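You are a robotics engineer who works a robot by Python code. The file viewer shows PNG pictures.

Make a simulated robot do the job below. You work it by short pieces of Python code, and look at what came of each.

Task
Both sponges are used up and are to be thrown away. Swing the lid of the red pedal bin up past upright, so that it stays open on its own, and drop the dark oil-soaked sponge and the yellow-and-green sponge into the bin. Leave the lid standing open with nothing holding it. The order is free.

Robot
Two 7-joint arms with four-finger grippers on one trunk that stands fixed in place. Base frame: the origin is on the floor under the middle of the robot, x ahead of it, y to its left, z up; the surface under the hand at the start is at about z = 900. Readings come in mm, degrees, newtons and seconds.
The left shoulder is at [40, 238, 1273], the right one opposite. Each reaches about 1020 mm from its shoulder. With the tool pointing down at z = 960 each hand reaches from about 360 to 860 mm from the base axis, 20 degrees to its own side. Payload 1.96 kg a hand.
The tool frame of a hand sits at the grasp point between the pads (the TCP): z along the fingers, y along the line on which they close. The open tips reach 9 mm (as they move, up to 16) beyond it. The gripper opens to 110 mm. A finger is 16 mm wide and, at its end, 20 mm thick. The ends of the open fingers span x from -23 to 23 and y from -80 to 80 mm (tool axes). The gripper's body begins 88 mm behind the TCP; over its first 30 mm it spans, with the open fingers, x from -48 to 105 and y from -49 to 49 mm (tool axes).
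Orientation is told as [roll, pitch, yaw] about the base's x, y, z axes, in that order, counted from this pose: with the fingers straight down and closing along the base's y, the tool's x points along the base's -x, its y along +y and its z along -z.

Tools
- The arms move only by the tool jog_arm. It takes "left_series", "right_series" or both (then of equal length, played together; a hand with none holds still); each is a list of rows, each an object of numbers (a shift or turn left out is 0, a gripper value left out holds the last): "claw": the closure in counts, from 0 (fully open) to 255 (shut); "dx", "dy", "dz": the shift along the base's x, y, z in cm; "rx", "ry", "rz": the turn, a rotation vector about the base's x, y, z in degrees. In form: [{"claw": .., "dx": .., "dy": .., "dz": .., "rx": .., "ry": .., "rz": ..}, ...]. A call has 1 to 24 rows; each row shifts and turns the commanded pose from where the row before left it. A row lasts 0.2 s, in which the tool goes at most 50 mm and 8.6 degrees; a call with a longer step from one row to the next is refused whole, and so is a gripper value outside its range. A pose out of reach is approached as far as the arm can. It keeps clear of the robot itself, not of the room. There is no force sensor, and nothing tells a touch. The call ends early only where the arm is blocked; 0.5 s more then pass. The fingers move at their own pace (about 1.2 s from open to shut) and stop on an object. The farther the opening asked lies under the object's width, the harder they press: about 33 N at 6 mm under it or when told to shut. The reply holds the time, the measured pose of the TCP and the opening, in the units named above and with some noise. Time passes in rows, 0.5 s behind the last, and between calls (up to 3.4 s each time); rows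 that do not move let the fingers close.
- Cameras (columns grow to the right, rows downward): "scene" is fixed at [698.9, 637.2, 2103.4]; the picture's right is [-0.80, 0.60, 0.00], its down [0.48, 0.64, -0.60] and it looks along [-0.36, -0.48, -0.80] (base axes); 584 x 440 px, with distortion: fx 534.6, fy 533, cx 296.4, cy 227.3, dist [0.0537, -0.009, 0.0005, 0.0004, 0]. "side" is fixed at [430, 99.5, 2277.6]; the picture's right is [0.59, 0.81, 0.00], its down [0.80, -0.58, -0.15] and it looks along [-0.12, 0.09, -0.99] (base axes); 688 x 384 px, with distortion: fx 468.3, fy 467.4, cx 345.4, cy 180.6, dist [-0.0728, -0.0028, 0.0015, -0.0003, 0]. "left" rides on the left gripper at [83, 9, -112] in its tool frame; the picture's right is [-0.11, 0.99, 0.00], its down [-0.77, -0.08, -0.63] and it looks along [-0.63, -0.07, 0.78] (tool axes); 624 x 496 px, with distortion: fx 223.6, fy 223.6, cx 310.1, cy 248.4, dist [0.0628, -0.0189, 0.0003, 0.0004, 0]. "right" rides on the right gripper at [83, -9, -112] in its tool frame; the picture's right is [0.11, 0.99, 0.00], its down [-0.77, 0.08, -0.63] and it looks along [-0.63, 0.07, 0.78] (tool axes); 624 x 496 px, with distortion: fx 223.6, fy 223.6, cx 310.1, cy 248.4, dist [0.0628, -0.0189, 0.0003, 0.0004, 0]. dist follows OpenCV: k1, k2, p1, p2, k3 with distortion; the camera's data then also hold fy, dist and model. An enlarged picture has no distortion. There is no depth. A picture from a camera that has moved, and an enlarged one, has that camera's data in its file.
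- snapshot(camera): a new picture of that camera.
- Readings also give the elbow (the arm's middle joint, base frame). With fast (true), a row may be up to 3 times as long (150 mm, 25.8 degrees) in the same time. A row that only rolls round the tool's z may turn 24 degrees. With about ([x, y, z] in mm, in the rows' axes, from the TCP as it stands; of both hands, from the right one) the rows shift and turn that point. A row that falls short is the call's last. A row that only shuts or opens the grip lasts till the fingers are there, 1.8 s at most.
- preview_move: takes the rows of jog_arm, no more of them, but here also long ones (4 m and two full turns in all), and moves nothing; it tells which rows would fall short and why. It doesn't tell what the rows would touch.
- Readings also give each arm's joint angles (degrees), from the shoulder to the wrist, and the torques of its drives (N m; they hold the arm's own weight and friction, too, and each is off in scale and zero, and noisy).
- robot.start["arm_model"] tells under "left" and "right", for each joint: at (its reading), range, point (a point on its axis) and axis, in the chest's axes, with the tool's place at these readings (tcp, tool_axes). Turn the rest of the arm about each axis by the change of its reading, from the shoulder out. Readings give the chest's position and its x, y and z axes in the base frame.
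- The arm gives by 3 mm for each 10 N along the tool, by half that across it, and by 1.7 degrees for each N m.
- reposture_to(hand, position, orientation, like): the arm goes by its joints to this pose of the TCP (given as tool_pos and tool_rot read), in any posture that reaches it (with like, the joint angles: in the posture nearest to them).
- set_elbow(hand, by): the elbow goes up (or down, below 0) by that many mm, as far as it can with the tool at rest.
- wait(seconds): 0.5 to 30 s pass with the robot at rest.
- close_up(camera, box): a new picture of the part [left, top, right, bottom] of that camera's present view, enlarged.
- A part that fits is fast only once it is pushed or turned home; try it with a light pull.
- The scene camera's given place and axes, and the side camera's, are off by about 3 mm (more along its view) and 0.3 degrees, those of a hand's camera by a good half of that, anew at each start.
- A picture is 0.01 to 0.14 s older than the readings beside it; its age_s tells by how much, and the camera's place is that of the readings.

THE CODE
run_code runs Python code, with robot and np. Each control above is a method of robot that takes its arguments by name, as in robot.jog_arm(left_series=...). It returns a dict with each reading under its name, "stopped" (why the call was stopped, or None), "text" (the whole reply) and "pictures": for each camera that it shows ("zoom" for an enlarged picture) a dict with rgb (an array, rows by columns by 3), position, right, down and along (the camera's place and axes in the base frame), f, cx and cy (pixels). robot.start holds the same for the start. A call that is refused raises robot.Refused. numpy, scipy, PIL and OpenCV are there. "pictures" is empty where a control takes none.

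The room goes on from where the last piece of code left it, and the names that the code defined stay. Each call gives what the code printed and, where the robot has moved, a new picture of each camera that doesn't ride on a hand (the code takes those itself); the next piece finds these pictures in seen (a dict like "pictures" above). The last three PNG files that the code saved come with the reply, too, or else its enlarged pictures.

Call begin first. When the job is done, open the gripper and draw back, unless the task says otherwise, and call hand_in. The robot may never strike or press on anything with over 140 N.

Request:
begin()

```text
The code runs in /workdir/runs/start0.
time_s: 0.0
left_tool_pos: [448.0, 412.0, 1598.9]
left_tool_rot: [0.0, 0.0, 24.9]
left_grip_width: 109.9
left_joint angles: [154.7, -10.3, 114.5, 61.8, -31.4, 149.2, 93.6]
left_joint torques: [20.53, -3.58, -5.31, -6.99, 0.1, -0.2, -0.14]
left_elbow: [239.7, 189.7, 1664.2]
right_tool_pos: [446.8, -0.6, 1600.0]
right_tool_rot: [0.0, 0.0, 24.9]
right_grip_width: 110.2
right_joint angles: [150.7, 4.0, -106.1, 55.5, -98.6, 154.8, 145.3]
right_joint torques: [16.68, 4.86, 6.78, -8.33, 0.03, -0.04, -0.04]
right_elbow: [263.0, -235.9, 1653.5]
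chest position: [0.4, 0.5, 1272.2]
chest axes: [[1.0, 0.0, 0.0], [0.0, 1.0, 0.0], [0.0, 0.0, 1.0]]
at 0 s; pictures: scene, side
```

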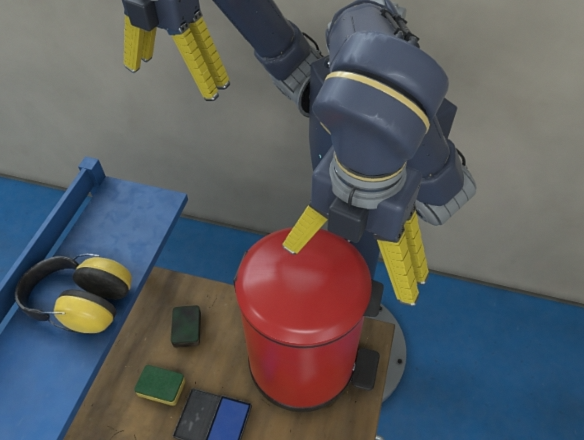

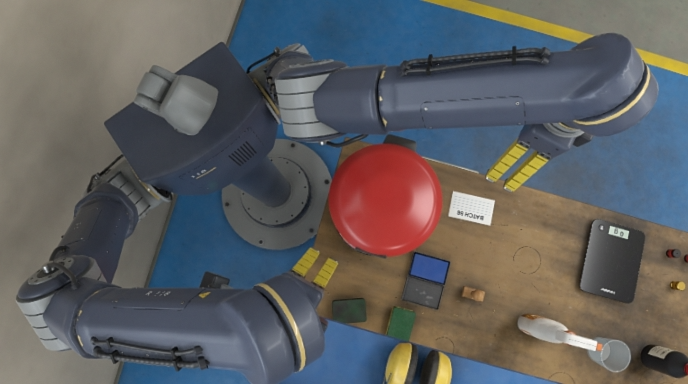

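```python
from PIL import Image
import json
print(robot.start.keys())
print(robot.start['arm_model'])
def save(p,name):
    Image.fromarray(np.asarray(p['rgb']).astype(np.uint8)).save(name)
r=robot.close_up(camera='scene',box=[200,200,420,420]); save(r['pictures']['zoom'],'a.png')
print({k:v for k,v in r['pictures']['zoom'].items() if k!='rgb'}, r['pictures']['zoom']['rgb'].shape)
r=robot.snapshot(camera='left'); save(r['pictures']['left'],'l.png'); L0=r['pictures']['left']
print({k:v for k,v in L0.items() if k!='rgb'})
r=robot.snapshot(camera='right'); save(r['pictures']['right'],'r.png'); R0=r['pictures']['right']
```

```text
dict_keys(['stopped', 'text', 'time_s', 'left_tool_pos', 'left_tool_rot', 'left_grip_width', 'left_joint angles', 'left_joint torques', 'left_elbow', 'right_tool_pos', 'right_tool_rot', 'right_grip_width', 'right_joint angles', 'right_joint torques', 'right_elbow', 'chest position', 'chest axes', 'pictures', 'arm_model'])
{'left': {'at': [154.69, -10.31, 114.45, 61.8, -31.43, 149.23, 93.61], 'range': [[-66.0, 170.0], [-23.0, 147.0], [-147.0, 147.0], [2.0, 144.0], [-164.0, 164.0], [-164.0, 164.0], [-172.0, 172.0]], 'point': [[40.0, 161.1, 0.0], [40.0, 238.3, 0.0], [95.8, 214.6, 118.1], [240.8, 188.7, 392.6], [311.0, 247.0, 462.3], [448.7, 411.6, 554.4], [448.8, 411.6, 499.4]], 'axis': [[0.0, -1.0, 0.0], [-0.904, 0.0, 0.4275], [-0.4206, 0.179, -0.8894], [-0.7913, 0.4073, 0.4561], [-0.5899, -0.7047, -0.3942], [-0.8071, -0.3138, 0.5001], [-0.0001, 0.0, 1.0]], 'slides': [False, False, False, False, False, False, False], 'tcp': [448.8, 411.6, 326.5], 'tool_axes': [[-0.9074, -0.4203, -0.0001], [-0.4203, 0.9074, 0.0], [0.0001, 0.0, -1.0]]}, 'right': {'at': [150.65, 4.04, -106.11, 55.53, -98.62, 154.82, 145.32], 'range': [[-66.0, 170.0], [-23.0, 147.0], [-147.0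, 147.0], [2.0, 144.0], [-164.0, 164.0], [-164.0, 164.0], [-172.0, 172.0]], 'point': [[40.0, -161.1, 0.0], [40.0, -238.3, 0.0], [104.9, -247.7, 115.4], [265.5, -237.8, 382.2], [329.0, -175.2, 454.5], [446.6, 0.0, 554.6], [446.6, 0.0, 499.6]], 'axis': [[0.0, -1.0, 0.0], [0.8717, 0.0, -0.4901], [0.4889, -0.0704, 0.8695], [-0.8278, 0.2769, 0.4879], [0.5035, 0.7502, 0.4286], [0.1475, 0.8534, -0.5], [0.0001, 0.0002, -1.0]], 'slides': [False, False, False, False, False, False, False], 'tcp': [446.6, 0.1, 326.7], 'tool_axes': [[-0.9072, -0.4207, -0.0002], [-0.4207, 0.9072, 0.0001], [0.0001, 0.0002, -1.0]]}}
{'position': array([ 698.9,  637.2, 2103.4]), 'right': array([-0.8033,  0.5956,  0.    ]), 'down': array([ 0.4776,  0.6441, -0.5976]), 'along': array([-0.3559, -0.48  , -0.8018]), 'f': 1079.8, 'cx': 264.7, 'cy': 55.2, 'age_s': 0.015} (443, 584, 3)
{'position': array([ 369.1,  386.3, 1712.3]), 'right': array([-3.210e-01,  9.471e-01, -9.000e-04]), 'down': array([0.7352, 0.2499, 0.6301]), 'along': array([ 0.597 ,  0.2016, -0.7765]), 'f': 223.6, 'cx': 310.1, 'cy': 248.4, 'fy': 223.6, 'dist': array([ 0.0628, -0.0189,  0.0003,  0.0004,  0.    ]), 'model': 'radial', 'age_s': 0.046}
at 0 s; pictures: a.png, l.png, r.png
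```

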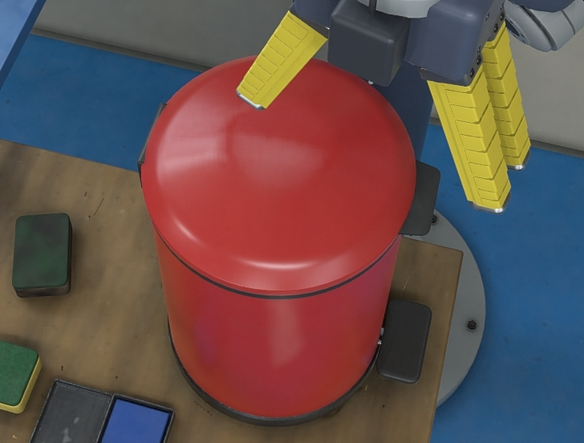

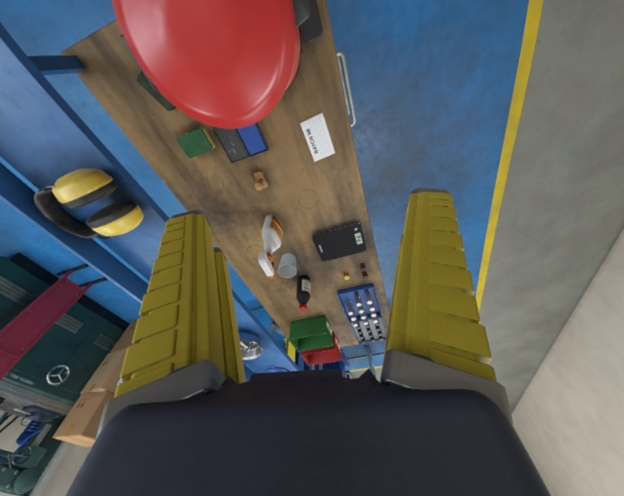

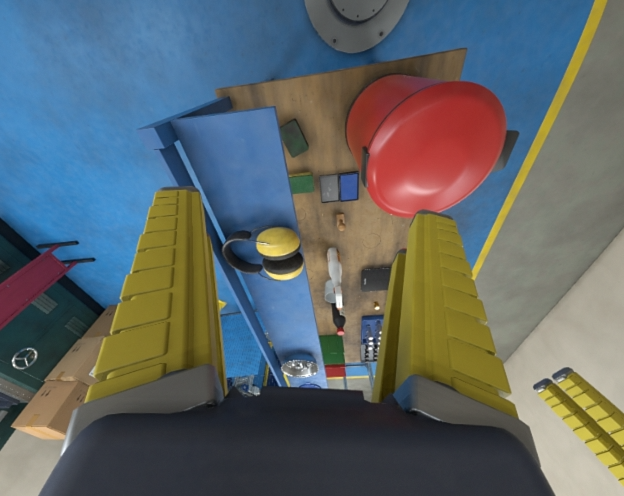

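```python
import cv2
from scipy.spatial.transform import Rotation as Rot
def ray(p,u,v):
    f=p['f']; fy=p.get('fy',f)
    if p.get('dist') is not None:
        K=np.array([[f,0,p['cx']],[0,fy,p['cy']],[0,0,1]])
        x,y=cv2.undistortPointsIter(np.array([[[u,v]]],float),K,np.array(p['dist'],float),None,None,(3,100,1e-9))[0,0]
    else:
        x=(u-p['cx'])/f; y=(v-p['cy'])/fy
    d=np.array(p['along'])+x*np.array(p['right'])+y*np.array(p['down'])
    return np.array(p['position'],float),d/np.linalg.norm(d)
def onz(p,u,v,z):
    o,d=ray(p,u,v); return o+d*(z-o[2])/d[2]
def tri(*obs):
    A=np.zeros((3,3));b=np.zeros(3);rs=[]
    for p,u,v in obs:
        o,d=ray(p,u,v);M=np.eye(3)-np.outer(d,d);A+=M;b+=M@o;rs.append((o,M))
    X=np.linalg.solve(A,b)
    return X.round(1),[round(float(np.linalg.norm(M@(X-o))),1) for o,M in rs]
def proj(p,X):
    X=np.atleast_2d(X)-np.array(p['position'])
    x=X@np.array(p['right']);y=X@np.array(p['down']);z=X@np.array(p['along'])
    x=x/z;y=y/z
    if p.get('dist') is not None:
        k1,k2,p1,p2,k3=p['dist'];r2=x*x+y*y;s=1+k1*r2+k2*r2*r2+k3*r2**3
        x,y=x*s+2*p1*x*y+p2*(r2+2*x*x),y*s+p1*(r2+2*y*y)+2*p2*x*y
    return np.c_[p['cx']+p['f']*x,p['cy']+p.get('fy',p['f'])*y]
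def zoom(cam,box,name):
    p=robot.close_up(camera=cam,box=box)['pictures']['zoom']; save(p,name); print(name,p['rgb'].shape); return p
Zs=zoom('side',[300,115,480,345],'a.png')
Zr=zoom('right',[330,40,540,230],'b.png')
Zl=zoom('left',[100,0,360,200],'c.png')
```

```text
a.png (382, 688, 3)
b.png (497, 624, 3)
c.png (497, 624, 3)
at 0 s; pictures: a.png, b.png, c.png
```

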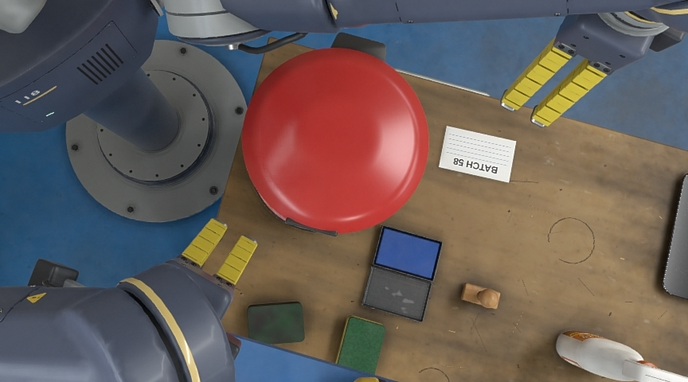

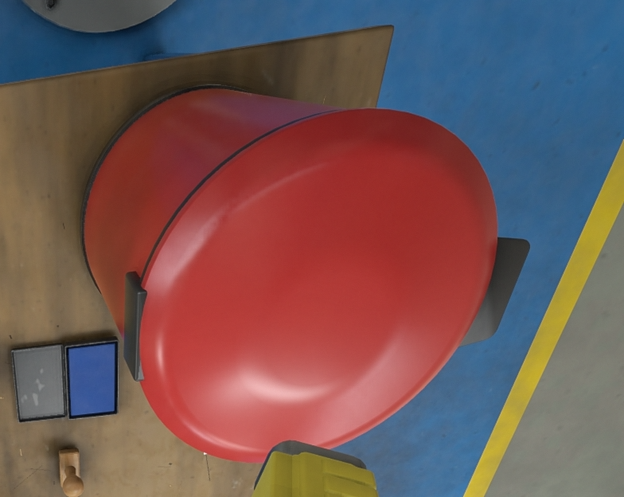

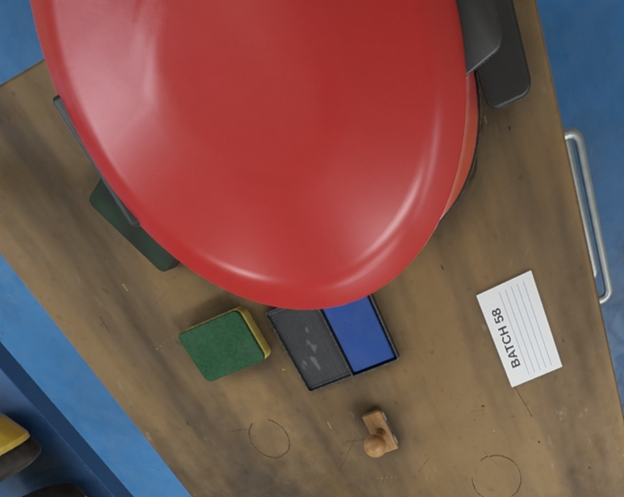

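```python
S0=robot.start['pictures']['scene']; D0=robot.start['pictures']['side']
Zc=zoom('scene',[210,215,410,415],'a.png')
Zs=zoom('side',[320,125,450,265],'b.png')
Zc2=zoom('scene',[110,280,270,440],'c.png')
for n,p in [('Zr',Zr)]:
    for z in (1200,1250,1300,1350):
        print(z,[onz(p,*uv,z).round() for uv in [(529,240),(493,338),(135,272),(138,378)]])
```

```text
a.png (443, 584, 3)
b.png (382, 688, 3)
c.png (443, 584, 3)
1200 [array([ 259.,  372., 1200.]), array([ 318.,  421., 1200.]), array([ 433.,  127., 1200.]), array([ 500.,  186., 1200.])]
1250 [array([ 270.,  331., 1250.]), array([ 323.,  376., 1250.]), array([ 427.,  110., 1250.]), array([ 488.,  164., 1250.])]
1300 [array([ 282.,  291., 1300.]), array([ 329.,  331., 1300.]), array([ 422.,   94., 1300.]), array([ 476.,  142., 1300.])]
1350 [array([ 293.,  250., 1350.]), array([ 335.,  285., 1350.]), array([ 416.,   77., 1350.]), array([ 464.,  119., 1350.])]
at 0 s; pictures: a.png, b.png, c.png
```

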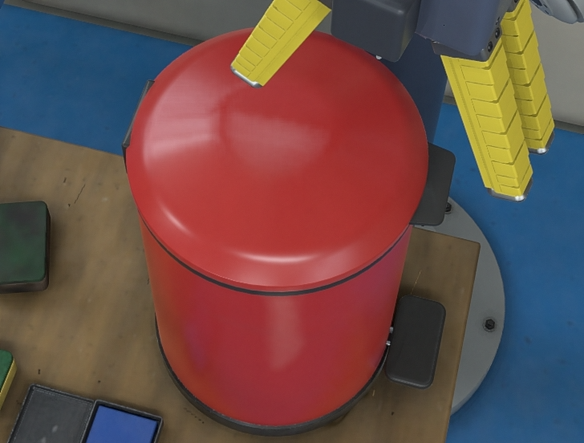

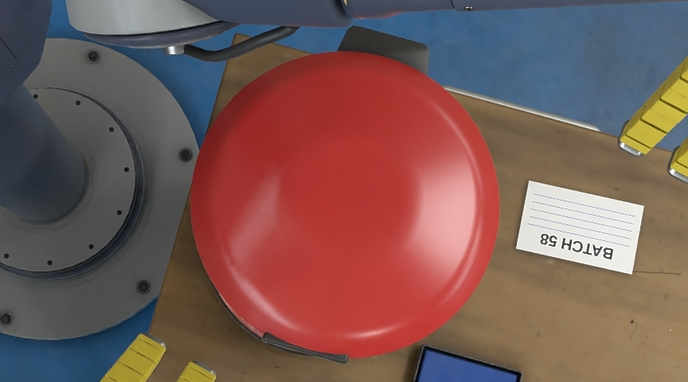

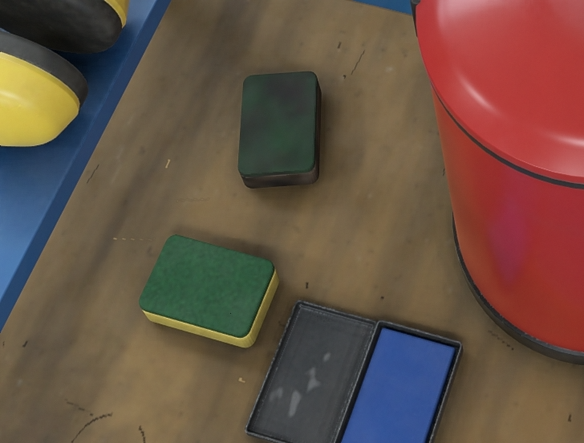

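```python
print('tab outer A',tri((Zc,456,152),(Zs,350,25),(Zr,530,239)))
print('tab outer B',tri((Zc,443,226),(Zs,429,44),(Zr,493,339)))
print('hinge A',tri((Zs,265,333),(Zr,138,272),(Zc,150,80)))
print('hinge B',tri((Zs,348,357),(Zr,138,378),(Zc,123,147)))
print('ink corner',tri((Zc2,462,342),(Zs,422,346),(Zr,116,340)))
print('table corner',tri((Zc,480,243),(Zs,236,32),(Zr,394,26)))
for z in (900,930):
    print('dark',[onz(Zc2,*uv,z).round() for uv in [(243,74),(318,70),(316,170),(238,177)]])
    print('yel',[onz(Zc2,*uv,z).round() for uv in [(172,233),(277,263),(245,339),(137,306)]])
# lid outline
for z in (1230,1250,1270):
    P=np.array([onz(Zs,*uv,z) for uv in [(191,205),(499,200),(345,51),(345,359),(240,90),(455,100),(450,315)]])
    A=np.c_[2*P[:,:2],np.ones(len(P))];s=np.linalg.lstsq(A,(P[:,:2]**2).sum(1),rcond=None)[0]
    print(z,s[:2],np.sqrt(s[2]+s[0]**2+s[1]**2))
Zs2=zoom('side',[315,270,465,384],'a.png')
Zr2=zoom('right',[240,90,380,220],'b.png')
```

```text
tab outer A (array([ 270.7,  329.5, 1255.2]), [1.5, 3.0, 2.0])
tab outer B (array([ 323.7,  373.5, 1255.2]), [1.2, 2.2, 1.2])
hinge A (array([ 430.5,  117.9, 1248.3]), [8.7, 6.5, 4.4])
hinge B (array([ 487.7,  163.6, 1256.6]), [4.4, 2.6, 2.8])
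ink corner (array([542.9, 258.1, 914. ]), [1.7, 3.3, 3.0])
table corner (array([147.1, 302.8, 898.5]), [1.5, 3.5, 2.3])
dark [array([564., -69., 900.]), array([507., -32., 900.]), array([558.,  52., 900.]), array([616.,  18., 900.])]
yel [array([685.,  30., 900.]), array([627., 106., 900.]), array([679., 146., 900.]), array([738.,  69., 900.])]
dark [array([567., -51., 930.]), array([512., -15., 930.]), array([562.,  67., 930.]), array([618.,  33., 930.])]
yel [array([686.,  45., 930.]), array([629., 119., 930.]), array([680., 158., 930.]), array([737.,  83., 930.])]
1230 [385.03624937 243.85121647] 127.8810361039941
1250 [385.89466386 241.09537041] 125.43962648001245
1270 [386.75307834 238.33952435] 122.99821685603033
a.png (382, 688, 3)
b.png (497, 624, 3)
at 0 s; pictures: a.png, b.png
```

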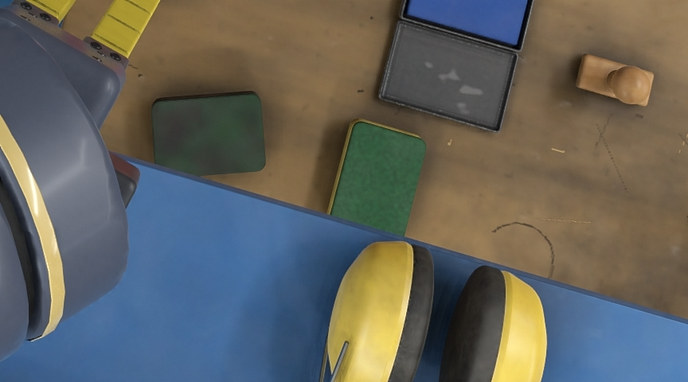

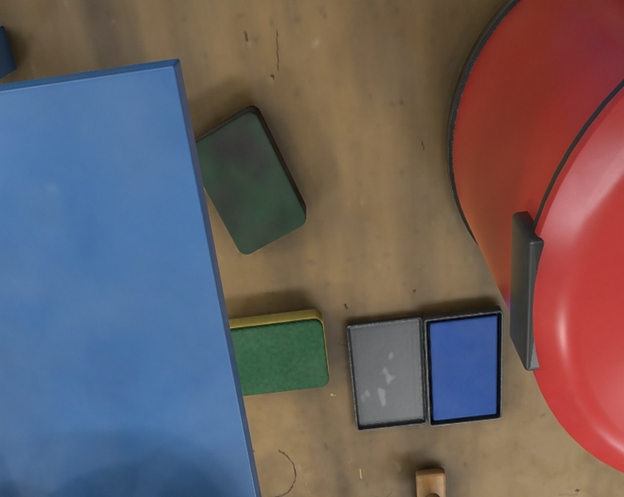

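```python
Zc3=zoom('scene',[0,140,260,440],'a.png')
print('shelf corner',tri((S0,187,195),(Zr2,178,60)))
print('dark c1',tri((Zc2,319,70),(Zr2,255,108),(Zs2,151,100)))
print('dark c2',tri((Zc2,317,171),(Zr2,308,219),(Zs2,262,93)))
print('dark c3',tri((Zc2,237,178),(Zr2,244,257),(Zs2,267,170)))
print('yel c1',tri((Zc2,277,263),(Zr2,323,318),(Zs2,354,121)))
print('yel c2',tri((Zc2,245,340),(Zr2,330,386),(Zs2,427,139)))
```

```text
a.png (443, 584, 3)
shelf corner (array([ 455.7,  -65.3, 1262.9]), [1.1, 1.1])
dark c1 (array([512. , -12.7, 931.6]), [1.0, 2.9, 3.7])
dark c2 (array([563. ,  66.8, 925.4]), [2.1, 4.0, 5.2])
dark c3 (array([618.7,  33.1, 926.6]), [1.3, 2.5, 3.4])
yel c1 (array([629.1, 119. , 928. ]), [1.1, 2.1, 2.9])
yel c2 (array([680.2, 159.6, 928.5]), [1.1, 2.2, 3.2])
at 0 s; pictures: a.png
```

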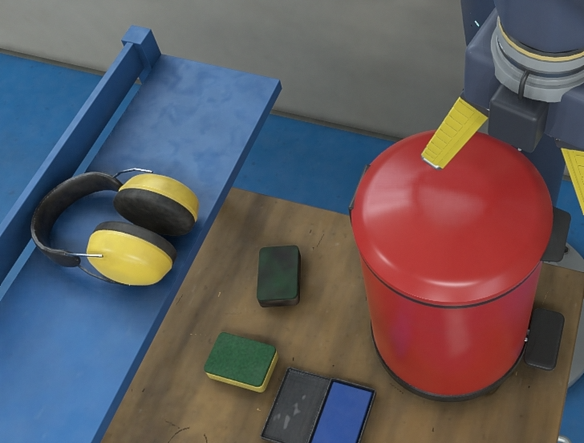

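```python
for uv in [(283,80),(190,252),(92,442),(160,55),(0,300),(135,25)]: print('shelf',uv,onz(Zc3,*uv,1263).round())
for uv in [(178,60),(260,495),(0,84)]: print('shelf r',uv,onz(Zr2,*uv,1263).round())
for uv in [(140,160),(688,320)]: print('shelf s',uv,onz(Zs2,*uv,1263).round())
for uv in [(217,88),(467,48)]: print('table r',uv,onz(R0,*uv,900).round())
for uv in [(343,143),(688,225)]: print('table s',uv,onz(D0,*uv,900).round())
P=np.array([onz(Zc,*uv,900) for uv in [(158,350),(190,402),(270,435),(340,417),(385,370)]]);print(P.round())
A=np.c_[2*P[:,:2],np.ones(len(P))];s=np.linalg.lstsq(A,(P[:,:2]**2).sum(1),rcond=None)[0];print(s[:2],np.sqrt(s[2]+s[0]**2+s[1]**2))
for z in (1230,1240,1250):
    P=np.array([onz(Zc,*uv,z) for uv in [(150,229),(195,272),(275,294),(350,279),(405,232)]])
    A=np.c_[2*P[:,:2],np.ones(len(P))];s=np.linalg.lstsq(A,(P[:,:2]**2).sum(1),rcond=None)[0];print(z,s[:2],np.sqrt(s[2]+s[0]**2+s[1]**2))
Zc4=zoom('scene',[330,260,420,400],'a.png')
Zr3=zoom('right',[345,125,405,200],'b.png')
Zr4=zoom('right',[470,110,540,180],'c.png')
```

```text
shelf (283, 80) [ 452.  -66. 1263.]
shelf (190, 252) [ 674.  102. 1263.]
shelf (92, 442) [ 851.  241. 1263.]
shelf (160, 55) [ 569. -211. 1263.]
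shelf (0, 300) [ 875.   29. 1263.]
shelf (135, 25) [ 574. -288. 1263.]
shelf r (178, 60) [ 455.  -65. 1263.]
shelf r (260, 495) [ 630.   72. 1263.]
shelf r (0, 84) [ 503. -128. 1263.]
shelf s (140, 160) [ 519.  -10. 1263.]
shelf s (688, 320) [ 804.  213. 1263.]
table r (217, 88) [ 567. -244.  900.]
table r (467, 48) [147. 299. 900.]
table s (343, 143) [160. 288. 900.]
table s (688, 225) [988. 995. 900.]
[[504. 191. 900.]
 [509. 257. 900.]
 [463. 332. 900.]
 [395. 360. 900.]
 [327. 350. 900.]]
[380.84319639 231.44196195] 130.07148074739655
1230 [381.99168474 232.34471581] 124.70767930698935
1240 [385.62012893 236.98010949] 123.27983777611033
1250 [389.24857312 241.61550318] 121.85199624522903
a.png (443, 584, 3)
b.png (497, 624, 3)
c.png (497, 624, 3)
at 0 s; pictures: a.png, b.png, c.png
```

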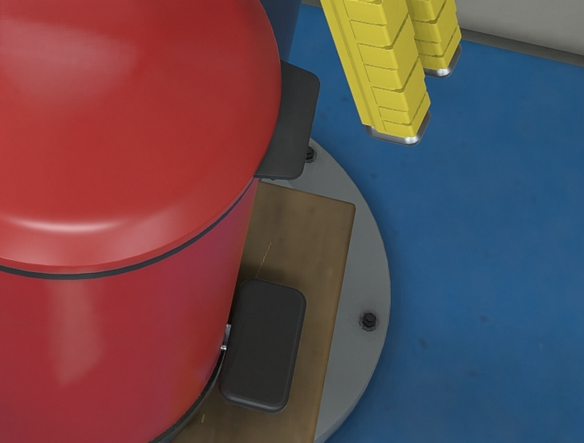

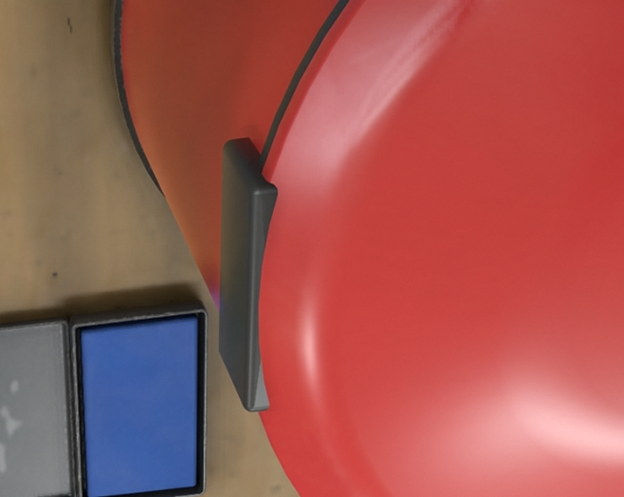

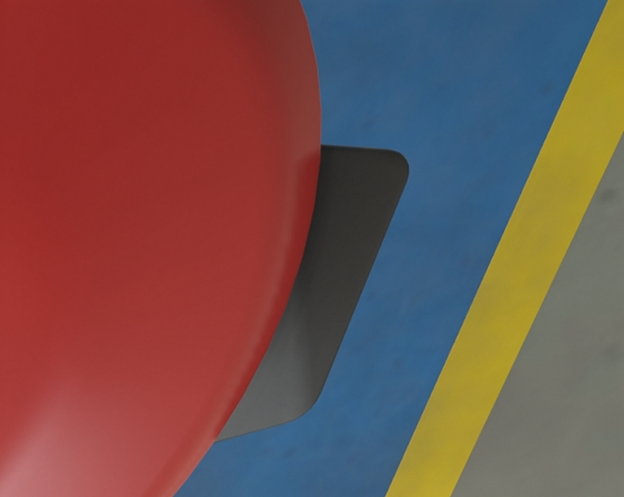

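```python
AM=robot.start['arm_model']; CH=np.array([0.4,0.5,1272.2])
ang=np.radians(37.7); U=np.array([np.cos(ang),np.sin(ang),0]); W=np.array([-np.sin(ang),np.cos(ang),0]); Z=np.array([0,0,1.])
B=np.c_[U,W,Z]
def uw(X): return np.asarray(X,float)@B
def xy(u,w,z): return B@np.array([u,w,z],float)
def fk(h,q):
    m=AM[h]; R=np.eye(3); t=np.zeros(3); pts=[];axs=[];Ts=[]
    for i in range(7):
        p=np.array(m['point'][i]); a=np.array(m['axis'][i]); a=a/np.linalg.norm(a)
        pts.append(R@p+t+CH); axs.append(R@a)
        Ri=Rot.from_rotvec(a*np.radians(q[i]-m['at'][i])).as_matrix()
        t=R@(p-Ri@p)+t; R=R@Ri; Ts.append((R.copy(),t+CH))
    return dict(tcp=R@np.array(m['tcp'])+t+CH,R=R@np.array(m['tool_axes']).T,pts=np.array(pts),axs=np.array(axs),T=Ts)
R00=np.diag([-1.,1,-1])
def rpy2R(r): return Rot.from_euler('xyz',r,degrees=True).as_matrix()@R00
def R2rpy(R): return Rot.from_matrix(R@R00).as_euler('xyz',degrees=True)
print(rpy2R([0,0,24.9]).T, fk('left',robot.start['left_joint angles'])['R'].T)
def overlay(p,st,name,sc=2):
    im=cv2.resize(np.asarray(p['rgb']).astype(np.uint8),None,fx=sc,fy=sc,interpolation=cv2.INTER_CUBIC)
    for h in ('left','right'):
        k=fk(h,st[h+'_joint angles']); P=np.r_[k['pts'],[k['tcp']]]
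        q=(proj(p,P)*sc).astype(int)
        for a,b in zip(q[:-1],q[1:]): cv2.line(im,tuple(map(int,a)),tuple(map(int,b)),(0,255,0),1)
        for a in q: cv2.circle(im,tuple(map(int,a)),3,(255,0,0),-1)
        e=(proj(p,[k['pts'][5]+k['axs'][5]*100*(1 if h=='left' else -1),k['pts'][5]])*sc).astype(int)
        cv2.line(im,tuple(map(int,e[0])),tuple(map(int,e[1])),(255,255,0),1)
    Image.fromarray(im).save(name)
overlay(S0,robot.start,'a.png'); overlay(D0,robot.start,'b.png')
for n,X in dict(bin=(385,240,1250),tabA=(270.7,329.5,1255),tabB=(323.7,373.5,1255),hA=(430.5,117.9,1248),hB=(487.7,163.6,1256),dark=(565,9,928),yel=(683,101,928),shelf=(455,-65,1263),ink1=onz(Zc2,298,300,908),ink2=onz(Zc2,247,432,908)).items(): print(n,uw(X).round())
```

```text
[[-0.90704401 -0.42103581  0.        ]
 [-0.42103581  0.90704401  0.        ]
 [ 0.          0.         -1.        ]] [[-9.07964157e-01 -4.19079863e-01 -1.30242128e-04]
 [-4.19079764e-01  9.07964087e-01 -4.66808440e-04]
 [ 3.23082691e-04 -4.11294859e-04 -9.99999868e-01]]
bin [ 451.  -46. 1250.]
tabA [ 416.   95. 1255.]
tabB [ 485.   98. 1255.]
hA [ 413. -170. 1248.]
hB [ 486. -169. 1256.]
dark [ 453. -338.  928.]
yel [ 602. -338.  928.]
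shelf [ 320. -330. 1263.]
ink1 [ 588. -269.  908.]
ink2 [ 696. -267.  908.]
at 0 s; pictures: a.png, b.png
```

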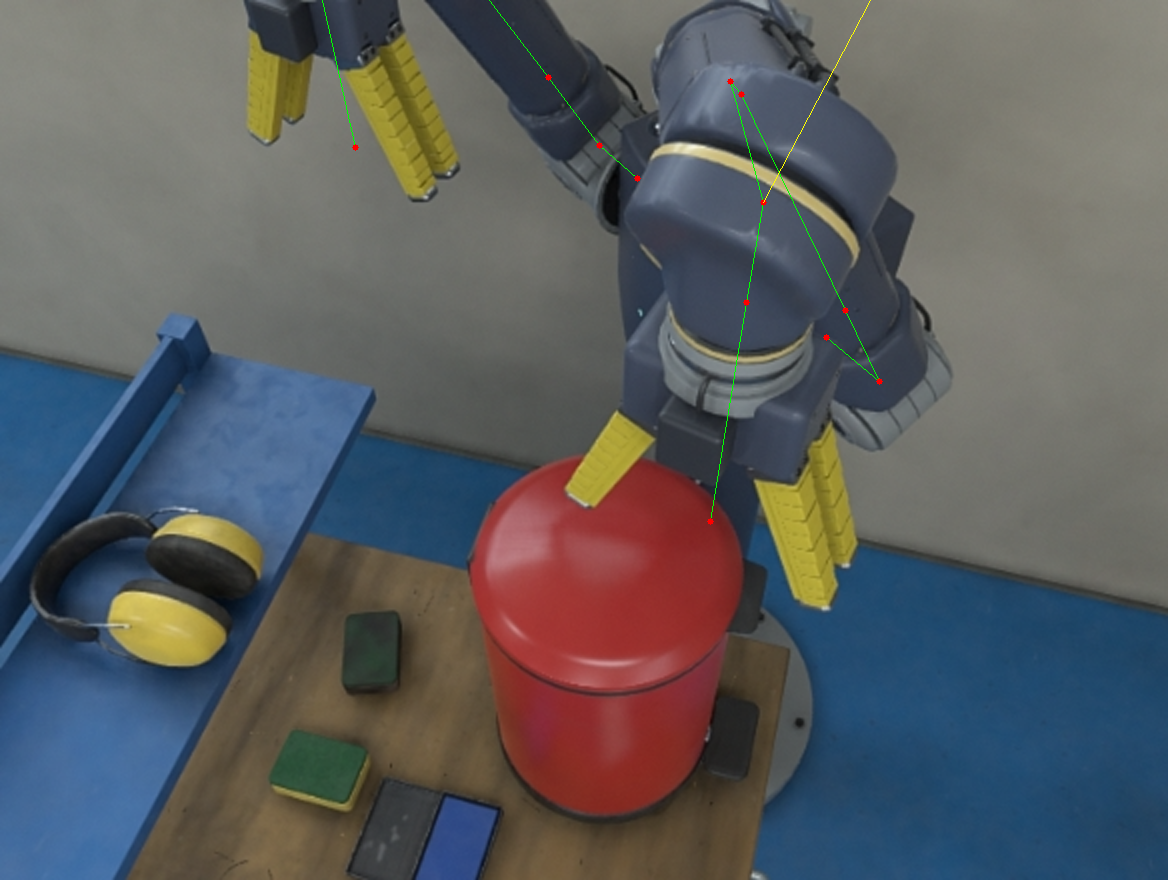

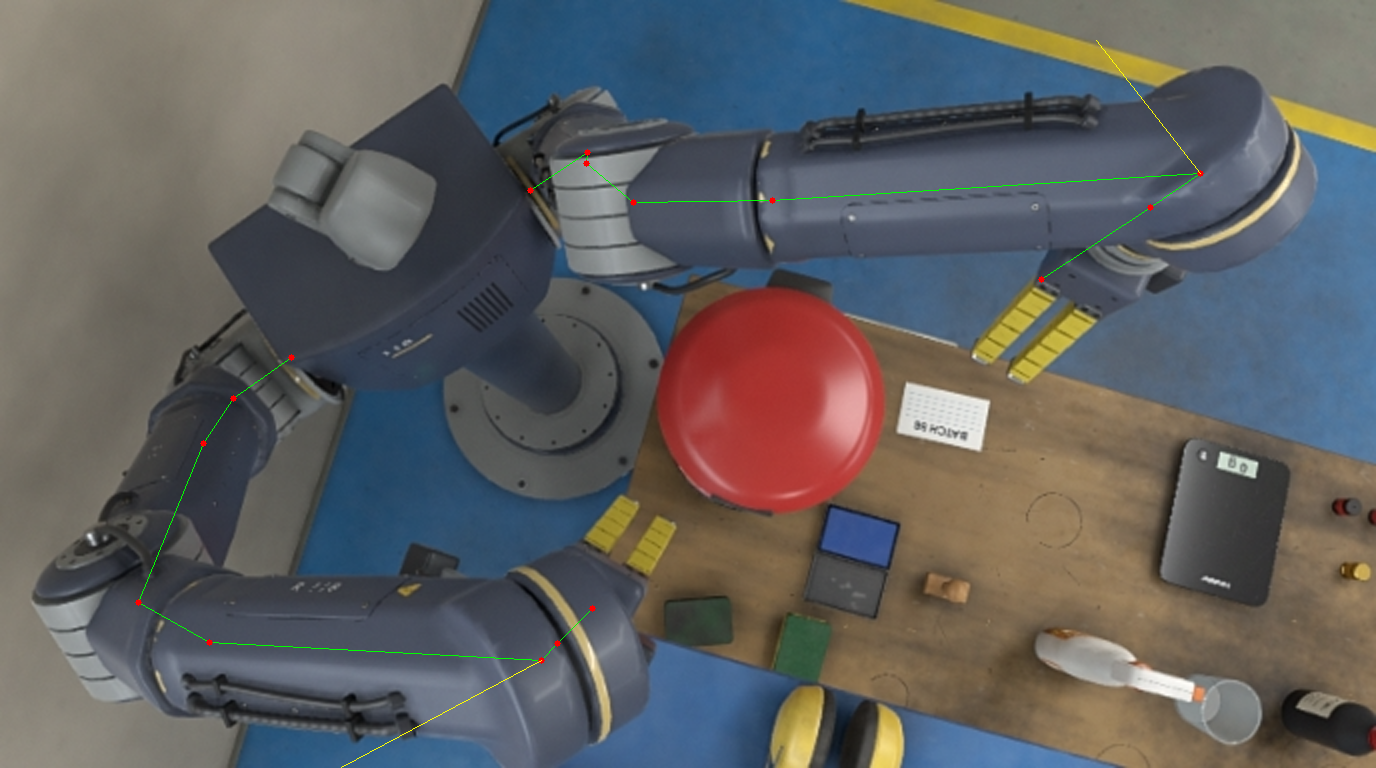

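```python
from scipy.optimize import least_squares
def ik(h,p,R,q0,wq=0.002,it=60):
    q=np.array(q0,float); lo,hi=np.array(AM[h]['range']).T
    for _ in range(it):
        k=fk(h,q); e=np.r_[(p-k['tcp'])/200,Rot.from_matrix(R@k['R'].T).as_rotvec()]
        if np.linalg.norm(e)<1e-4: break
        J=np.array([np.r_[np.cross(a,k['tcp']-pt)/200,a] for a,pt in zip(k['axs'],k['pts'])]).T
        dq=J.T@np.linalg.solve(J@J.T+wq*np.eye(6),e); n=np.abs(dq).max()
        if n>0.35: dq*=0.35/n
        q=np.clip(q+np.degrees(dq),lo+1,hi-1)
    return q,np.linalg.norm(e)
def dbox(P,lo,hi): 
    d=np.maximum(np.maximum(np.array(lo)-P,P-np.array(hi)),0); return np.linalg.norm(d,axis=1)
def dcyl(P,c,r,z0,z1):
    a=np.maximum(np.linalg.norm(P[:,:2]-c,axis=1)-r,0); b=np.maximum(np.maximum(z0-P[:,2],P[:,2]-z1),0); return np.hypot(a,b)
HINGE=np.array([450,-169,1250.]); LID=0
def dlid(P,th):
    Q=(P-HINGE)@Rot.from_euler('x',th,degrees=True).as_matrix()+HINGE
    return dcyl(Q,np.array([451,-45]),127,1243,1285)
def spheres(h,q,open_=110):
    k=fk(h,q);p=k['pts'];S=[]
    el=p[3]; a3=k['axs'][2]; 
    # elbow on upper-arm axis
    ua=(p[2]-p[1]);ua/=np.linalg.norm(ua); e1=p[1]+ua*((el-p[1])@ua)
    fa=(p[5]-p[4]);fa/=np.linalg.norm(fa); e2=p[5]+fa*((el-p[5])@fa)
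    for t in np.linspace(0.3,1,8): S.append((*(p[1]+t*(e1-p[1])),60,0))
    S.append((*el,70,1))
    for t in np.linspace(0,1,9): S.append((*(e2+t*(p[5]-e2)),55,2))
    S.append((*p[5],68,3))
    T=lambda v:k['tcp']+k['R']@np.array(v,float)
    S.append((*T([0,0,-170]),48,3))
    for x in (-28,20,85):
        for y in (-29,29):
            for z in (-108,-135): S.append((*T([x,y,z]),24,4))
    for x in (-13,13):
        for s in (-1,1):
            for z,y in ((-2,open_/2+12),(-45,open_/4+30),(-80,45)): S.append((*T([x,s*y,z]),13,5))
    return np.array(S)
def clear(h,q,th=None,open_=110):
    S=spheres(h,q,open_);P=uw(S[:,:3]);r=S[:,3]; th=LID if th is None else th
    out={}
    for n,d in dict(shelf=dbox(P,[318,-560,1235],[2000,-328,1265]),post=dbox(P,[300,-580,0],[360,-500,1400]),muffs=dbox(P,[510,-520,1263],[720,-330,1370]),table=dbox(P,[298,-545,800],[2000,152,900]),bin=dcyl(P,np.array([451,-47]),130,900,1250),lid=dlid(P,th)).items():
        d=d-r;i=d.argmin();out[n]=(int(d[i]),int(S[i,4]))
    return out
def toolR(zdir,xhint):
    z=np.array(zdir,float);z/=np.linalg.norm(z);x=np.array(xhint,float);x=x-z*(x@z);x/=np.linalg.norm(x);return np.c_[x,np.cross(z,x),z]
def sols(h,p,R,n=60,seed=0):
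    rng=np.random.default_rng(seed);lo,hi=np.array(AM[h]['range']).T;out=[]
    for _ in range(n):
        q,e=ik(h,p,R,rng.uniform(lo,hi))
        if e<1e-3: out.append(q)
    return out
def margin(h,q):
    lo,hi=np.array(AM[h]['range']).T; return np.minimum(q-lo,hi-q).min()
def show(h,p,R,n=60,th=None,top=12):
    ss=sols(h,p,R,n); rows=[]
    for q in ss:
        c=clear(h,q,th); rows.append((min(c[k][0] for k in ('shelf','post','bin','lid','muffs')),q,c))
    rows.sort(key=lambda r:-r[0])
    for m,q,c in rows[:top]: print(q.round(),'mg',round(margin(h,q)),'el',uw(fk(h,q)['pts'][3]).round(),{k:v for k,v in c.items() if v[0]<90})
    return [r[1] for r in rows]
def az(a): return np.array([np.cos(np.radians(a)),np.sin(np.radians(a)),0])
sd=lambda a:np.sin(np.radians(a)); cd=lambda a:np.cos(np.radians(a))
print('dark, camera on top, tilt 35')
show('right',np.array([565,9,916.]),toolR(az(57.5)*sd(35)-Z*cd(35),az(57.5)),top=6)
print('dark, camera under, tilt 20')
show('right',np.array([565,9,916.]),toolR(az(57.5)*sd(20)-Z*cd(20),-az(57.5)),top=6)
print('yellow, tilt 20 about u')
for s in (1,-1):
    print(s);show('right',np.array([683,101,916.]),toolR(-W*sd(20)-Z*cd(20),s*W),top=6)
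```

```text
dark, camera on top, tilt 35
[  21.  -22.   -1.  111.   65. -145. -171.] mg 1 el [ 128. -189.  900.] {'shelf': (64, 3), 'post': (49, 3), 'table': (-2, 5), 'bin': (82, 5)}
[  32.   12.  -36.  111.   76. -113. -149.] mg 23 el [  43. -427.  916.] {'shelf': (64, 3), 'post': (49, 3), 'table': (-2, 5), 'bin': (82, 5)}
[ 22. -10. -12. 112. 147. 138. -85.] mg 13 el [  92. -265.  882.] {'shelf': (64, 3), 'post': (49, 3), 'table': (-2, 5), 'bin': (82, 5)}
[  21.  -14.   -9.  111.   70. -141. -163.] mg 9 el [ 103. -239.  886.] {'shelf': (64, 3), 'post': (49, 3), 'table': (-2, 5), 'bin': (82, 5)}
[  42.   22.  -52.  111. -163.   97.  -23.] mg 1 el [  34. -506.  974.] {'shelf': (64, 3), 'post': (35, 2), 'table': (-2, 5), 'bin': (82, 5)}
[  42.   22.  -52.  111. -163.   97.  -23.] mg 1 el [  34. -506.  974.] {'shelf': (64, 3), 'post': (35, 2), 'table': (-2, 5), 'bin': (82, 5)}
dark, camera under, tilt 20
[  30.   -7.  -21.  105.   91. -163.   49.] mg 1 el [ 121. -308.  908.] {'shelf': (36, 3), 'post': (67, 4), 'table': (0, 5), 'bin': (81, 5)}
[  30.   -7.  -21.  105.   91. -163.   49.] mg 1 el [ 121. -308.  908.] {'shelf': (36, 3), 'post': (67, 4), 'table': (0, 5), 'bin': (81, 5)}
[  30.   -7.  -21.  105.   91. -163.   49.] mg 1 el [ 121. -308.  908.] {'shelf': (36, 3), 'post': (67, 4), 'table': (0, 5), 'bin': (81, 5)}
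[ 37.   7. -37. 105. 163. 139. 121.] mg 1 el [  97. -414.  938.] {'shelf': (36, 3), 'post': (57, 2), 'table': (0, 5), 'bin': (81, 5)}
[  30.   -7.  -21.  105.   91. -163.   49.] mg 1 el [ 121. -308.  908.] {'shelf': (36, 3), 'post': (67, 4), 'table': (0, 5), 'bin': (81, 5)}
[  30.   -7.  -21.  105.   91. -163.   49.] mg 1 el [ 121. -308.  908.] {'shelf': (36, 3), 'post': (67, 4), 'table': (0, 5), 'bin': (81, 5)}
yellow, tilt 20 about u
1
[  64.  -13.  -62.   54.   79. -133.  154.] mg 10 el [ 271. -350. 1097.] {'shelf': (57, 3), 'post': (73, 2), 'muffs': (82, 3), 'table': (0, 5), 'bin': (51, 4)}
[  58.  -17.  -48.   54.   65. -139.  150.] mg 6 el [ 267. -316. 1069.] {'shelf': (57, 3), 'muffs': (82, 3), 'table': (0, 5), 'bin': (51, 4)}
[  75.  -10.  -86.   54. -163.  117. -103.] mg 1 el [ 281. -383. 1161.] {'shelf': (12, 1), 'post': (33, 2), 'muffs': (72, 2), 'table': (0, 5), 'bin': (51, 4)}
[  76.  -10.  -89.   54. -159.  115. -101.] mg 5 el [ 283. -384. 1168.] {'shelf': (5, 1), 'post': (31, 2), 'muffs': (69, 2), 'table': (0, 5), 'bin': (51, 4)}
[  77.  -10.  -90.   54.   98. -114.  155.] mg 13 el [ 283. -385. 1173.] {'shelf': (1, 1), 'post': (30, 2), 'muffs': (67, 2), 'table': (0, 5), 'bin': (51, 4)}
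[  78.  -10.  -93.   54. -153.  112.  -98.] mg 11 el [ 285. -386. 1181.] {'shelf': (-6, 1), 'post': (29, 2), 'muffs': (63, 2), 'table': (0, 5), 'bin': (51, 4)}
-1
[ 63. -13. -61.  54. 159. 133.  55.] mg 5 el [ 270. -348. 1095.] {'shelf': (57, 3), 'post': (76, 2), 'muffs': (82, 3), 'table': (0, 5), 'bin': (63, 3)}
[ 64. -12. -64.  54. 163. 132.  58.] mg 1 el [ 271. -353. 1101.] {'shelf': (57, 3), 'post': (70, 2), 'muffs': (82, 3), 'table': (0, 5), 'bin': (63, 3)}
[  59.  -16.  -50.   54.   68. -138.  -29.] mg 7 el [ 268. -322. 1073.] {'shelf': (57, 3), 'muffs': (82, 3), 'table': (0, 5), 'bin': (58, 2)}
[  75.  -10.  -86.   54. -163.  117.   77.] mg 1 el [ 281. -383. 1161.] {'shelf': (12, 1), 'post': (33, 2), 'muffs': (72, 2), 'table': (0, 5), 'bin': (63, 3)}
[  75.  -10.  -86.   54. -163.  117.   77.] mg 1 el [ 281. -383. 1161.] {'shelf': (12, 1), 'post': (33, 2), 'muffs': (72, 2), 'table': (0, 5), 'bin': (63, 3)}
[  75.  -10.  -86.   54. -163.  117.   77.] mg 1 el [ 281. -383. 1161.] {'shelf': (12, 1), 'post': (33, 2), 'muffs': (72, 2), 'table': (0, 5), 'bin': (63, 3)}
at 0 s; pictures: none, as the robot has not moved
```

```python
for uv in [(245,0),(180,190),(120,383)]: print('wall side',uw(onz(D0,*uv,0)).round())
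for uv in [(0,177),(190,216),(584,303)]: print('wall scene',uw(onz(S0,*uv,0)).round())
Zr5=zoom('right',[125,70,285,200],'a.png')
Zc5=zoom('scene',[50,140,140,220],'b.png')
Zl5=zoom('left',[0,0,160,130],'c.png')
```

```text
wall side [-483.  946.    0.]
wall side [-471. -116.    0.]
wall side [ -455. -1076.     0.]
wall scene [ -463. -1920.     0.]
wall scene [-490. -877.    0.]
wall scene [-509.  975.    0.]
a.png (497, 624, 3)
b.png (443, 584, 3)
c.png (497, 624, 3)
at 0 s; pictures: a.png, b.png, c.png
```

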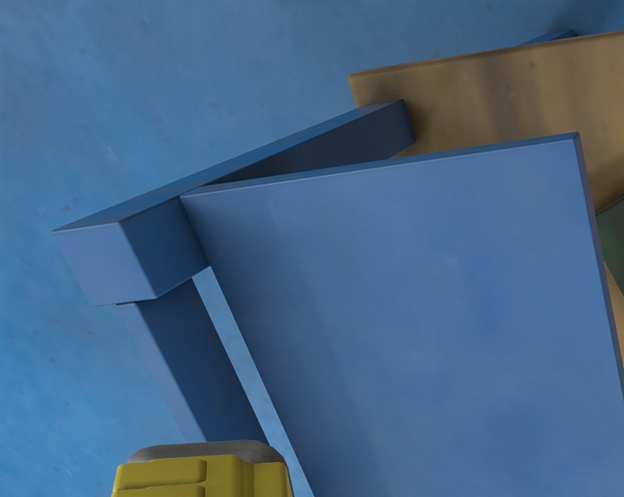

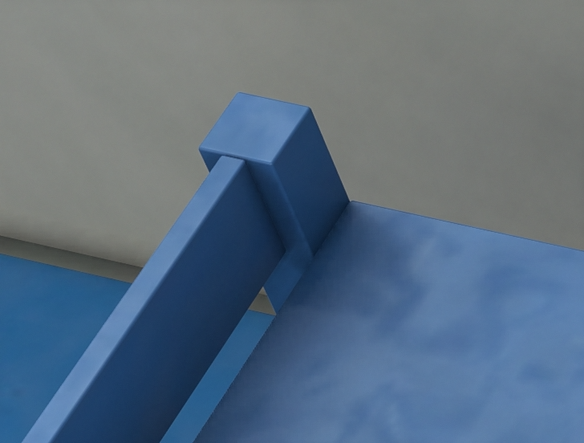

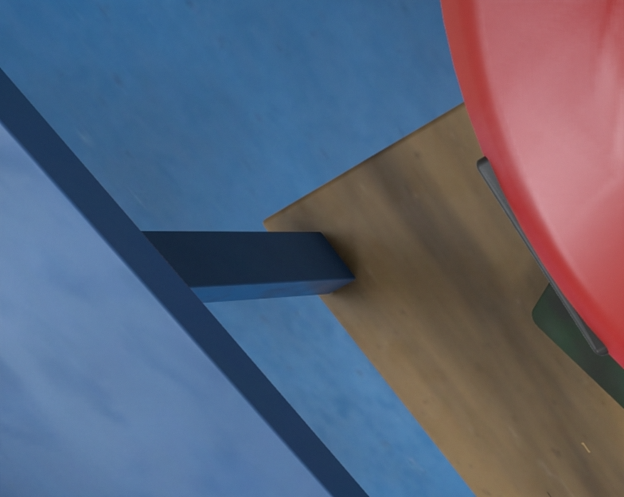

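```python
import time
_AX={h:[np.array(a)/np.linalg.norm(a) for a in AM[h]['axis']] for h in AM}
_K={h:[np.array([[0,-a[2],a[1]],[a[2],0,-a[0]],[-a[1],a[0],0]]) for a in _AX[h]] for h in AM}
_K2={h:[k@k for k in _K[h]] for h in AM}; _P={h:np.array(AM[h]['point']) for h in AM}; I3=np.eye(3)
def fk(h,q):
    m=AM[h]; R=I3; t=np.zeros(3); pts=[];axs=[]
    d=np.radians(np.asarray(q)-m['at'])
    for i in range(7):
        p=_P[h][i]; pts.append(R@p+t+CH); axs.append(R@_AX[h][i])
        Ri=I3+np.sin(d[i])*_K[h][i]+(1-np.cos(d[i]))*_K2[h][i]
        t=R@(p-Ri@p)+t; R=R@Ri
    return dict(tcp=R@np.array(m['tcp'])+t+CH,R=R@np.array(m['tool_axes']).T,pts=np.array(pts),axs=np.array(axs))
ST=robot.start
def clear(h,q,th=None,open_=110,other=True):
    S=spheres(h,q,open_);P=uw(S[:,:3]);r=S[:,3]; th=LID if th is None else th
    out={}
    D=dict(shelf=dbox(P,[318,-545,1238],[2000,-328,1265]),post=dbox(P,[318,-545,0],[362,-498,1345]),muffs=dbox(P,[510,-545,1263],[720,-330,1370]),table=dbox(P,[298,-545,0],[2000,152,900]),bin=dcyl(P,np.array([451,-47]),130,900,1250),lid=dlid(P,th),wall=P[:,0]+460)
    tr=np.minimum(dbox(S[:,:3],[-110,-150,1120],[130,150,1400]),dcyl(S[:,:3],np.zeros(2),90,0,1600)); tr[S[:,4]==0]+=60; D['trunk']=tr
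    if other:
        o='left' if h=='right' else 'right'; key=(o,tuple(ST[o+'_joint angles']))
        if _oc.get('k')!=key: _oc['k']=key;_oc['S']=spheres(o,ST[o+'_joint angles'])
        O=_oc['S']; D['other']=(np.linalg.norm(S[:,None,:3]-O[None,:,:3],axis=2)-O[None,:,3]).min(1)
    for n,d in D.items():
        d=d-r;i=d.argmin();out[n]=(int(d[i]),int(S[i,4]))
    return out
_oc={}
def mclear(h,q,**k): 
    c=clear(h,q,**k); n=min(c,key=lambda n:c[n][0]); return c[n][0],n,c[n][1]
def segclear(h,a,b,step=3,**k):
    a=np.array(a,float);b=np.array(b,float);n=max(2,int(np.abs(b-a).max()/step)+1)
    return min(mclear(h,a+(b-a)*t,**k) for t in np.linspace(0,1,n))
def info(h,q,**kw):
    k=fk(h,q); print(np.round(q),'tcp',uw(k['tcp']).round(),'z',uw(k['R'][:,2]).round(2),'x',uw(k['R'][:,0]).round(2),'el',uw(k['pts'][3]).round(),'wr',uw(k['pts'][5]).round(),{a:b for a,b in clear(h,q,**kw).items() if b[0]<70})
q0=np.array(ST['right_joint angles'])
Rg=toolR(az(50)*sd(30)-Z*cd(30),az(50))
for q in show('right',xy(290,-330,1010),Rg,top=10): pass
```

```text
[  33.   20.  -31.  142.  123. -163.  -88.] mg 1 el [   6. -472.  933.] {'shelf': (46, 4)}
[  51.   37.  -57.  142. -163.  116.   -2.] mg 1 el [ -23. -588. 1054.] {'shelf': (46, 4)}
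[  87.   42. -100.  142. -148.   78.   35.] mg 2 el [  -6. -643. 1248.] {'shelf': (46, 4)}
[ 112.   33. -131.  142. -151.   54.   64.] mg 2 el [  42. -610. 1394.] {'shelf': (46, 4)}
[  59.   40.  -66.  142. -157.  106.    8.] mg 2 el [ -24. -611. 1098.] {'shelf': (46, 4)}
[  34.   21.  -32.  142.  119. -158.  -91.] mg 2 el [   4. -480.  938.] {'shelf': (46, 4)}
[  35.   22.  -34.  142.  115. -153.  -94.] mg 2 el [   0. -492.  946.] {'shelf': (46, 4)}
[ 122.   23. -146.  142. -163.   42.   88.] mg 1 el [  84. -558. 1469.] {'shelf': (46, 4)}
[ 110.   34. -129.  142. -150.   55.   62.] mg 2 el [  38. -615. 1384.] {'shelf': (46, 4)}
[  51.   37.  -57.  142. -163.  116.   -2.] mg 1 el [ -23. -588. 1054.] {'shelf': (46, 4)}
at 0 s; pictures: none, as the robot has not moved
```

```python
def show(h,p,R,n=60,th=None,top=12,filt=None,mg=5):
    rows=[]
    for q in sols(h,p,R,n):
        if margin(h,q)<mg or (filt and not filt(q)): continue
        c=clear(h,q,th); rows.append((min(min(c[k][0] for k in c if k!='table'),60)+min(margin(h,q),30),q,c))
    rows.sort(key=lambda r:-r[0])
    for m,q,c in rows[:top]: print(q.round(),'mg',round(margin(h,q)),'el',uw(fk(h,q)['pts'][3]).round(),{k:v for k,v in c.items() if v[0]<70})
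    return [r[1] for r in rows]
neg=lambda q:q[5]<0
print('park');Rp=toolR(xy(0.8,0.55,-0.25),Z); pk=show('right',xy(210,-300,1420),Rp,n=100,top=8)
print('drop');Rd=toolR(xy(0.68,0.25,-0.7),Z); dr=show('right',xy(440,-45,1270),Rd,n=100,th=105,top=8)
print('pre dark');Rdk=toolR(az(57.5)*sd(30)-Z*cd(30),az(57.5)); pg=show('right',np.array([565,9,916.])+xy(0,30,90),Rdk,n=100,th=105,top=8)
```

```text
park
drop
[124.   1. -92. 123.  88. -64. -81.] mg 21 el [ 190. -420. 1521.] {'bin': (0, 5), 'lid': (23, 2), 'other': (57, 3)}
[ 114.    1.  -83.  123. -133.   79.   54.] mg 21 el [ 222. -439. 1455.] {'bin': (0, 5), 'lid': (7, 2), 'other': (57, 3)}
[ 116.    1.  -85.  123. -131.   75.   56.] mg 21 el [ 215. -436. 1471.] {'bin': (0, 5), 'lid': (11, 2), 'other': (57, 3)}
[ 141.   -1. -106.  123. -120.   40.   81.] mg 21 el [ 137. -354. 1610.] {'bin': (0, 5), 'lid': (38, 5), 'other': (57, 3)}
[ 121.    1.  -89.  123. -128.   69.   61.] mg 21 el [ 200. -428. 1501.] {'bin': (0, 5), 'lid': (18, 2), 'other': (57, 3)}
[ 107.   -0.  -77.  123. -138.   89.   47.] mg 21 el [ 240. -443. 1410.] {'post': (45, 1), 'bin': (0, 5), 'lid': (-1, 2), 'other': (57, 3)}
[ 107.   -0.  -77.  123. -138.   89.   47.] mg 21 el [ 240. -443. 1411.] {'post': (46, 1), 'bin': (0, 5), 'lid': (-1, 2), 'other': (57, 3)}
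[ 151.   -5. -115.  123. -121.   26.   95.] mg 18 el [ 106. -296. 1649.] {'bin': (0, 5), 'lid': (38, 5), 'other': (57, 3)}
pre dark
[  63.   23.  -66.  115.   90. -101. -124.] mg 29 el [  97. -559. 1092.] {'shelf': (-33, 3), 'post': (30, 2), 'bin': (52, 5)}
[  50.   16.  -49.  115.   93. -121. -124.] mg 29 el [ 103. -499. 1011.] {'shelf': (-33, 3), 'post': (48, 2), 'bin': (52, 5)}
[  91.   26. -102.  115. -131.   64.   23.] mg 29 el [ 114. -594. 1271.] {'shelf': (-33, 3), 'post': (16, 2), 'bin': (52, 5)}
[  94.   25. -106.  115. -130.   60.   26.] mg 29 el [ 118. -591. 1290.] {'shelf': (-33, 3), 'post': (15, 2), 'bin': (52, 5)}
[  95.   25. -108.  115. -129.   59.   27.] mg 29 el [ 119. -590. 1299.] {'shelf': (-33, 3), 'post': (15, 2), 'bin': (52, 5)}
[  94.   25. -106.  115. -130.   60.   26.] mg 29 el [ 118. -591. 1290.] {'shelf': (-33, 3), 'post': (15, 2), 'bin': (52, 5)}
[  97.   24. -111.  115. -128.   55.   30.] mg 29 el [ 123. -586. 1315.] {'shelf': (-34, 2), 'post': (16, 2), 'bin': (52, 5)}
[  42.    7.  -37.  115.   96. -139. -122.] mg 25 el [ 115. -432.  961.] {'shelf': (-33, 3), 'post': (69, 2), 'bin': (52, 5)}
at 0 s; pictures: none, as the robot has not moved
```

```python
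def rrt(h,a,b,need=35,iters=3000,seed=0,**kw):
    rng=np.random.default_rng(seed);lo,hi=np.array(AM[h]['range']).T;lo=lo+5;hi=hi-5
    ok=lambda x,y:segclear(h,x,y,step=4,**kw)[0]>=need
    if ok(a,b): return [a,b]
    best=None
    for i in range(iters):
        t=rng.uniform(0.25,0.75); m=np.clip(a+(b-a)*t+rng.normal(0,1,7)*rng.uniform(5,40),lo,hi)
        L=np.linalg.norm(m-a)+np.linalg.norm(m-b)
        if best is not None and L>best[0]: continue
        if mclear(h,m,**kw)[0]<need: continue
        if ok(a,m) and ok(m,b): best=(L,m)
        if best is not None and i>400: break
    return None if best is None else [a,best[1],b]
for q in ([135,25,-106,115,85,-50,-80],[130,25,-106,115,88,-60,-90],[125,30,-110,120,85,-50,-90]):
    info('right',q); k=fk('right',q); print('   cam',uw(k['tcp']+k['R']@[83,-9,-112]).round(),uw(k['R']@[-.63,.07,.78]).round(2))
qp=np.array([135,25,-106,115,85,-50,-80.])
for t in np.linspace(0,1,9): info('right',q0+(qp-q0)*t)
```

```text
[ 135   25 -106  115   85  -50  -80] tcp [ 493. -305. 1401.] z [ 0.87  0.02 -0.5 ] x [ 0.49 -0.24  0.84] el [  27. -521. 1559.] wr [ 296. -309. 1515.] {'muffs': (19, 5)}
   cam [ 437. -318. 1529.] [ 0.36  0.1  -0.93]
[ 130   25 -106  115   88  -60  -90] tcp [ 493. -342. 1345.] z [ 0.8  -0.09 -0.59] x [ 0.59 -0.06  0.8 ] el [  46. -536. 1532.] wr [ 311. -321. 1481.] {'shelf': (58, 5), 'muffs': (5, 5)}
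   cam [ 454. -328. 1479.] [ 0.24 -0.1  -0.97]
[ 125   30 -110  120   85  -50  -90] tcp [ 466. -349. 1267.] z [ 0.75  0.06 -0.66] x [ 0.66 -0.18  0.73] el [  31. -570. 1492.] wr [ 295. -361. 1417.] {'shelf': (-13, 5), 'muffs': (29, 5)}
   cam [ 437. -361. 1403.] [ 0.16  0.09 -0.99]
[ 151.    4. -106.   56.  -99.  155.  145.] tcp [ 354. -272. 1599.] z [ 0. -0. -1.] x [-0.98  0.22 -0.  ] el [  65. -350. 1655.] wr [ 354. -272. 1827.] {}
[ 149.    7. -106.   63.  -76.  129.  117.] tcp [ 383. -255. 1564.] z [ 0.09  0.12 -0.99] x [-0.78 -0.61 -0.14] el [  63. -374. 1646.] wr [ 363. -282. 1790.] {}
[ 147.    9. -106.   70.  -53.  104.   89.] tcp [ 411. -207. 1543.] z [ 0.19  0.37 -0.91] x [-0.09 -0.92 -0.39] el [  60. -397. 1637.] wr [ 368. -290. 1751.] {}
[ 145.   12. -106.   78.  -30.   78.   61.] tcp [ 434. -151. 1549.] z [ 0.29  0.64 -0.71] x [ 0.55 -0.72 -0.42] el [  56. -420. 1626.] wr [ 367. -297. 1711.] {}
[ 143.   14. -106.   85.   -7.   52.   33.] tcp [ 458. -119. 1574.] z [ 0.42  0.8  -0.42] x [ 0.84 -0.52 -0.15] el [  52. -442. 1614.] wr [ 362. -302. 1670.] {}
[ 141.   17. -106.   93.   16.   27.    4.] tcp [ 491. -128. 1594.] z [ 0.61  0.78 -0.16] x [ 0.79 -0.57  0.21] el [  47. -463. 1602.] wr [ 353. -306. 1630.] {}
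[ 139.   20. -106.  100.   39.    1.  -24.] tcp [ 523. -176. 1576.] z [ 0.81  0.58 -0.06] x [ 0.53 -0.69  0.49] el [  41. -483. 1588.] wr [ 338. -308. 1590.] {}
[ 137.   22. -106.  108.   62.  -24.  -52.] tcp [ 532. -243. 1505.] z [ 0.93  0.29 -0.2 ] x [ 0.34 -0.59  0.73] el [  34. -503. 1574.] wr [ 319. -309. 1552.] {}
[ 135.   25. -106.  115.   85.  -50.  -80.] tcp [ 493. -305. 1401.] z [ 0.87  0.02 -0.5 ] x [ 0.49 -0.24  0.84] el [  27. -521. 1559.] wr [ 296. -309. 1515.] {'muffs': (19, 5)}
at 0 s; pictures: none, as the robot has not moved
```

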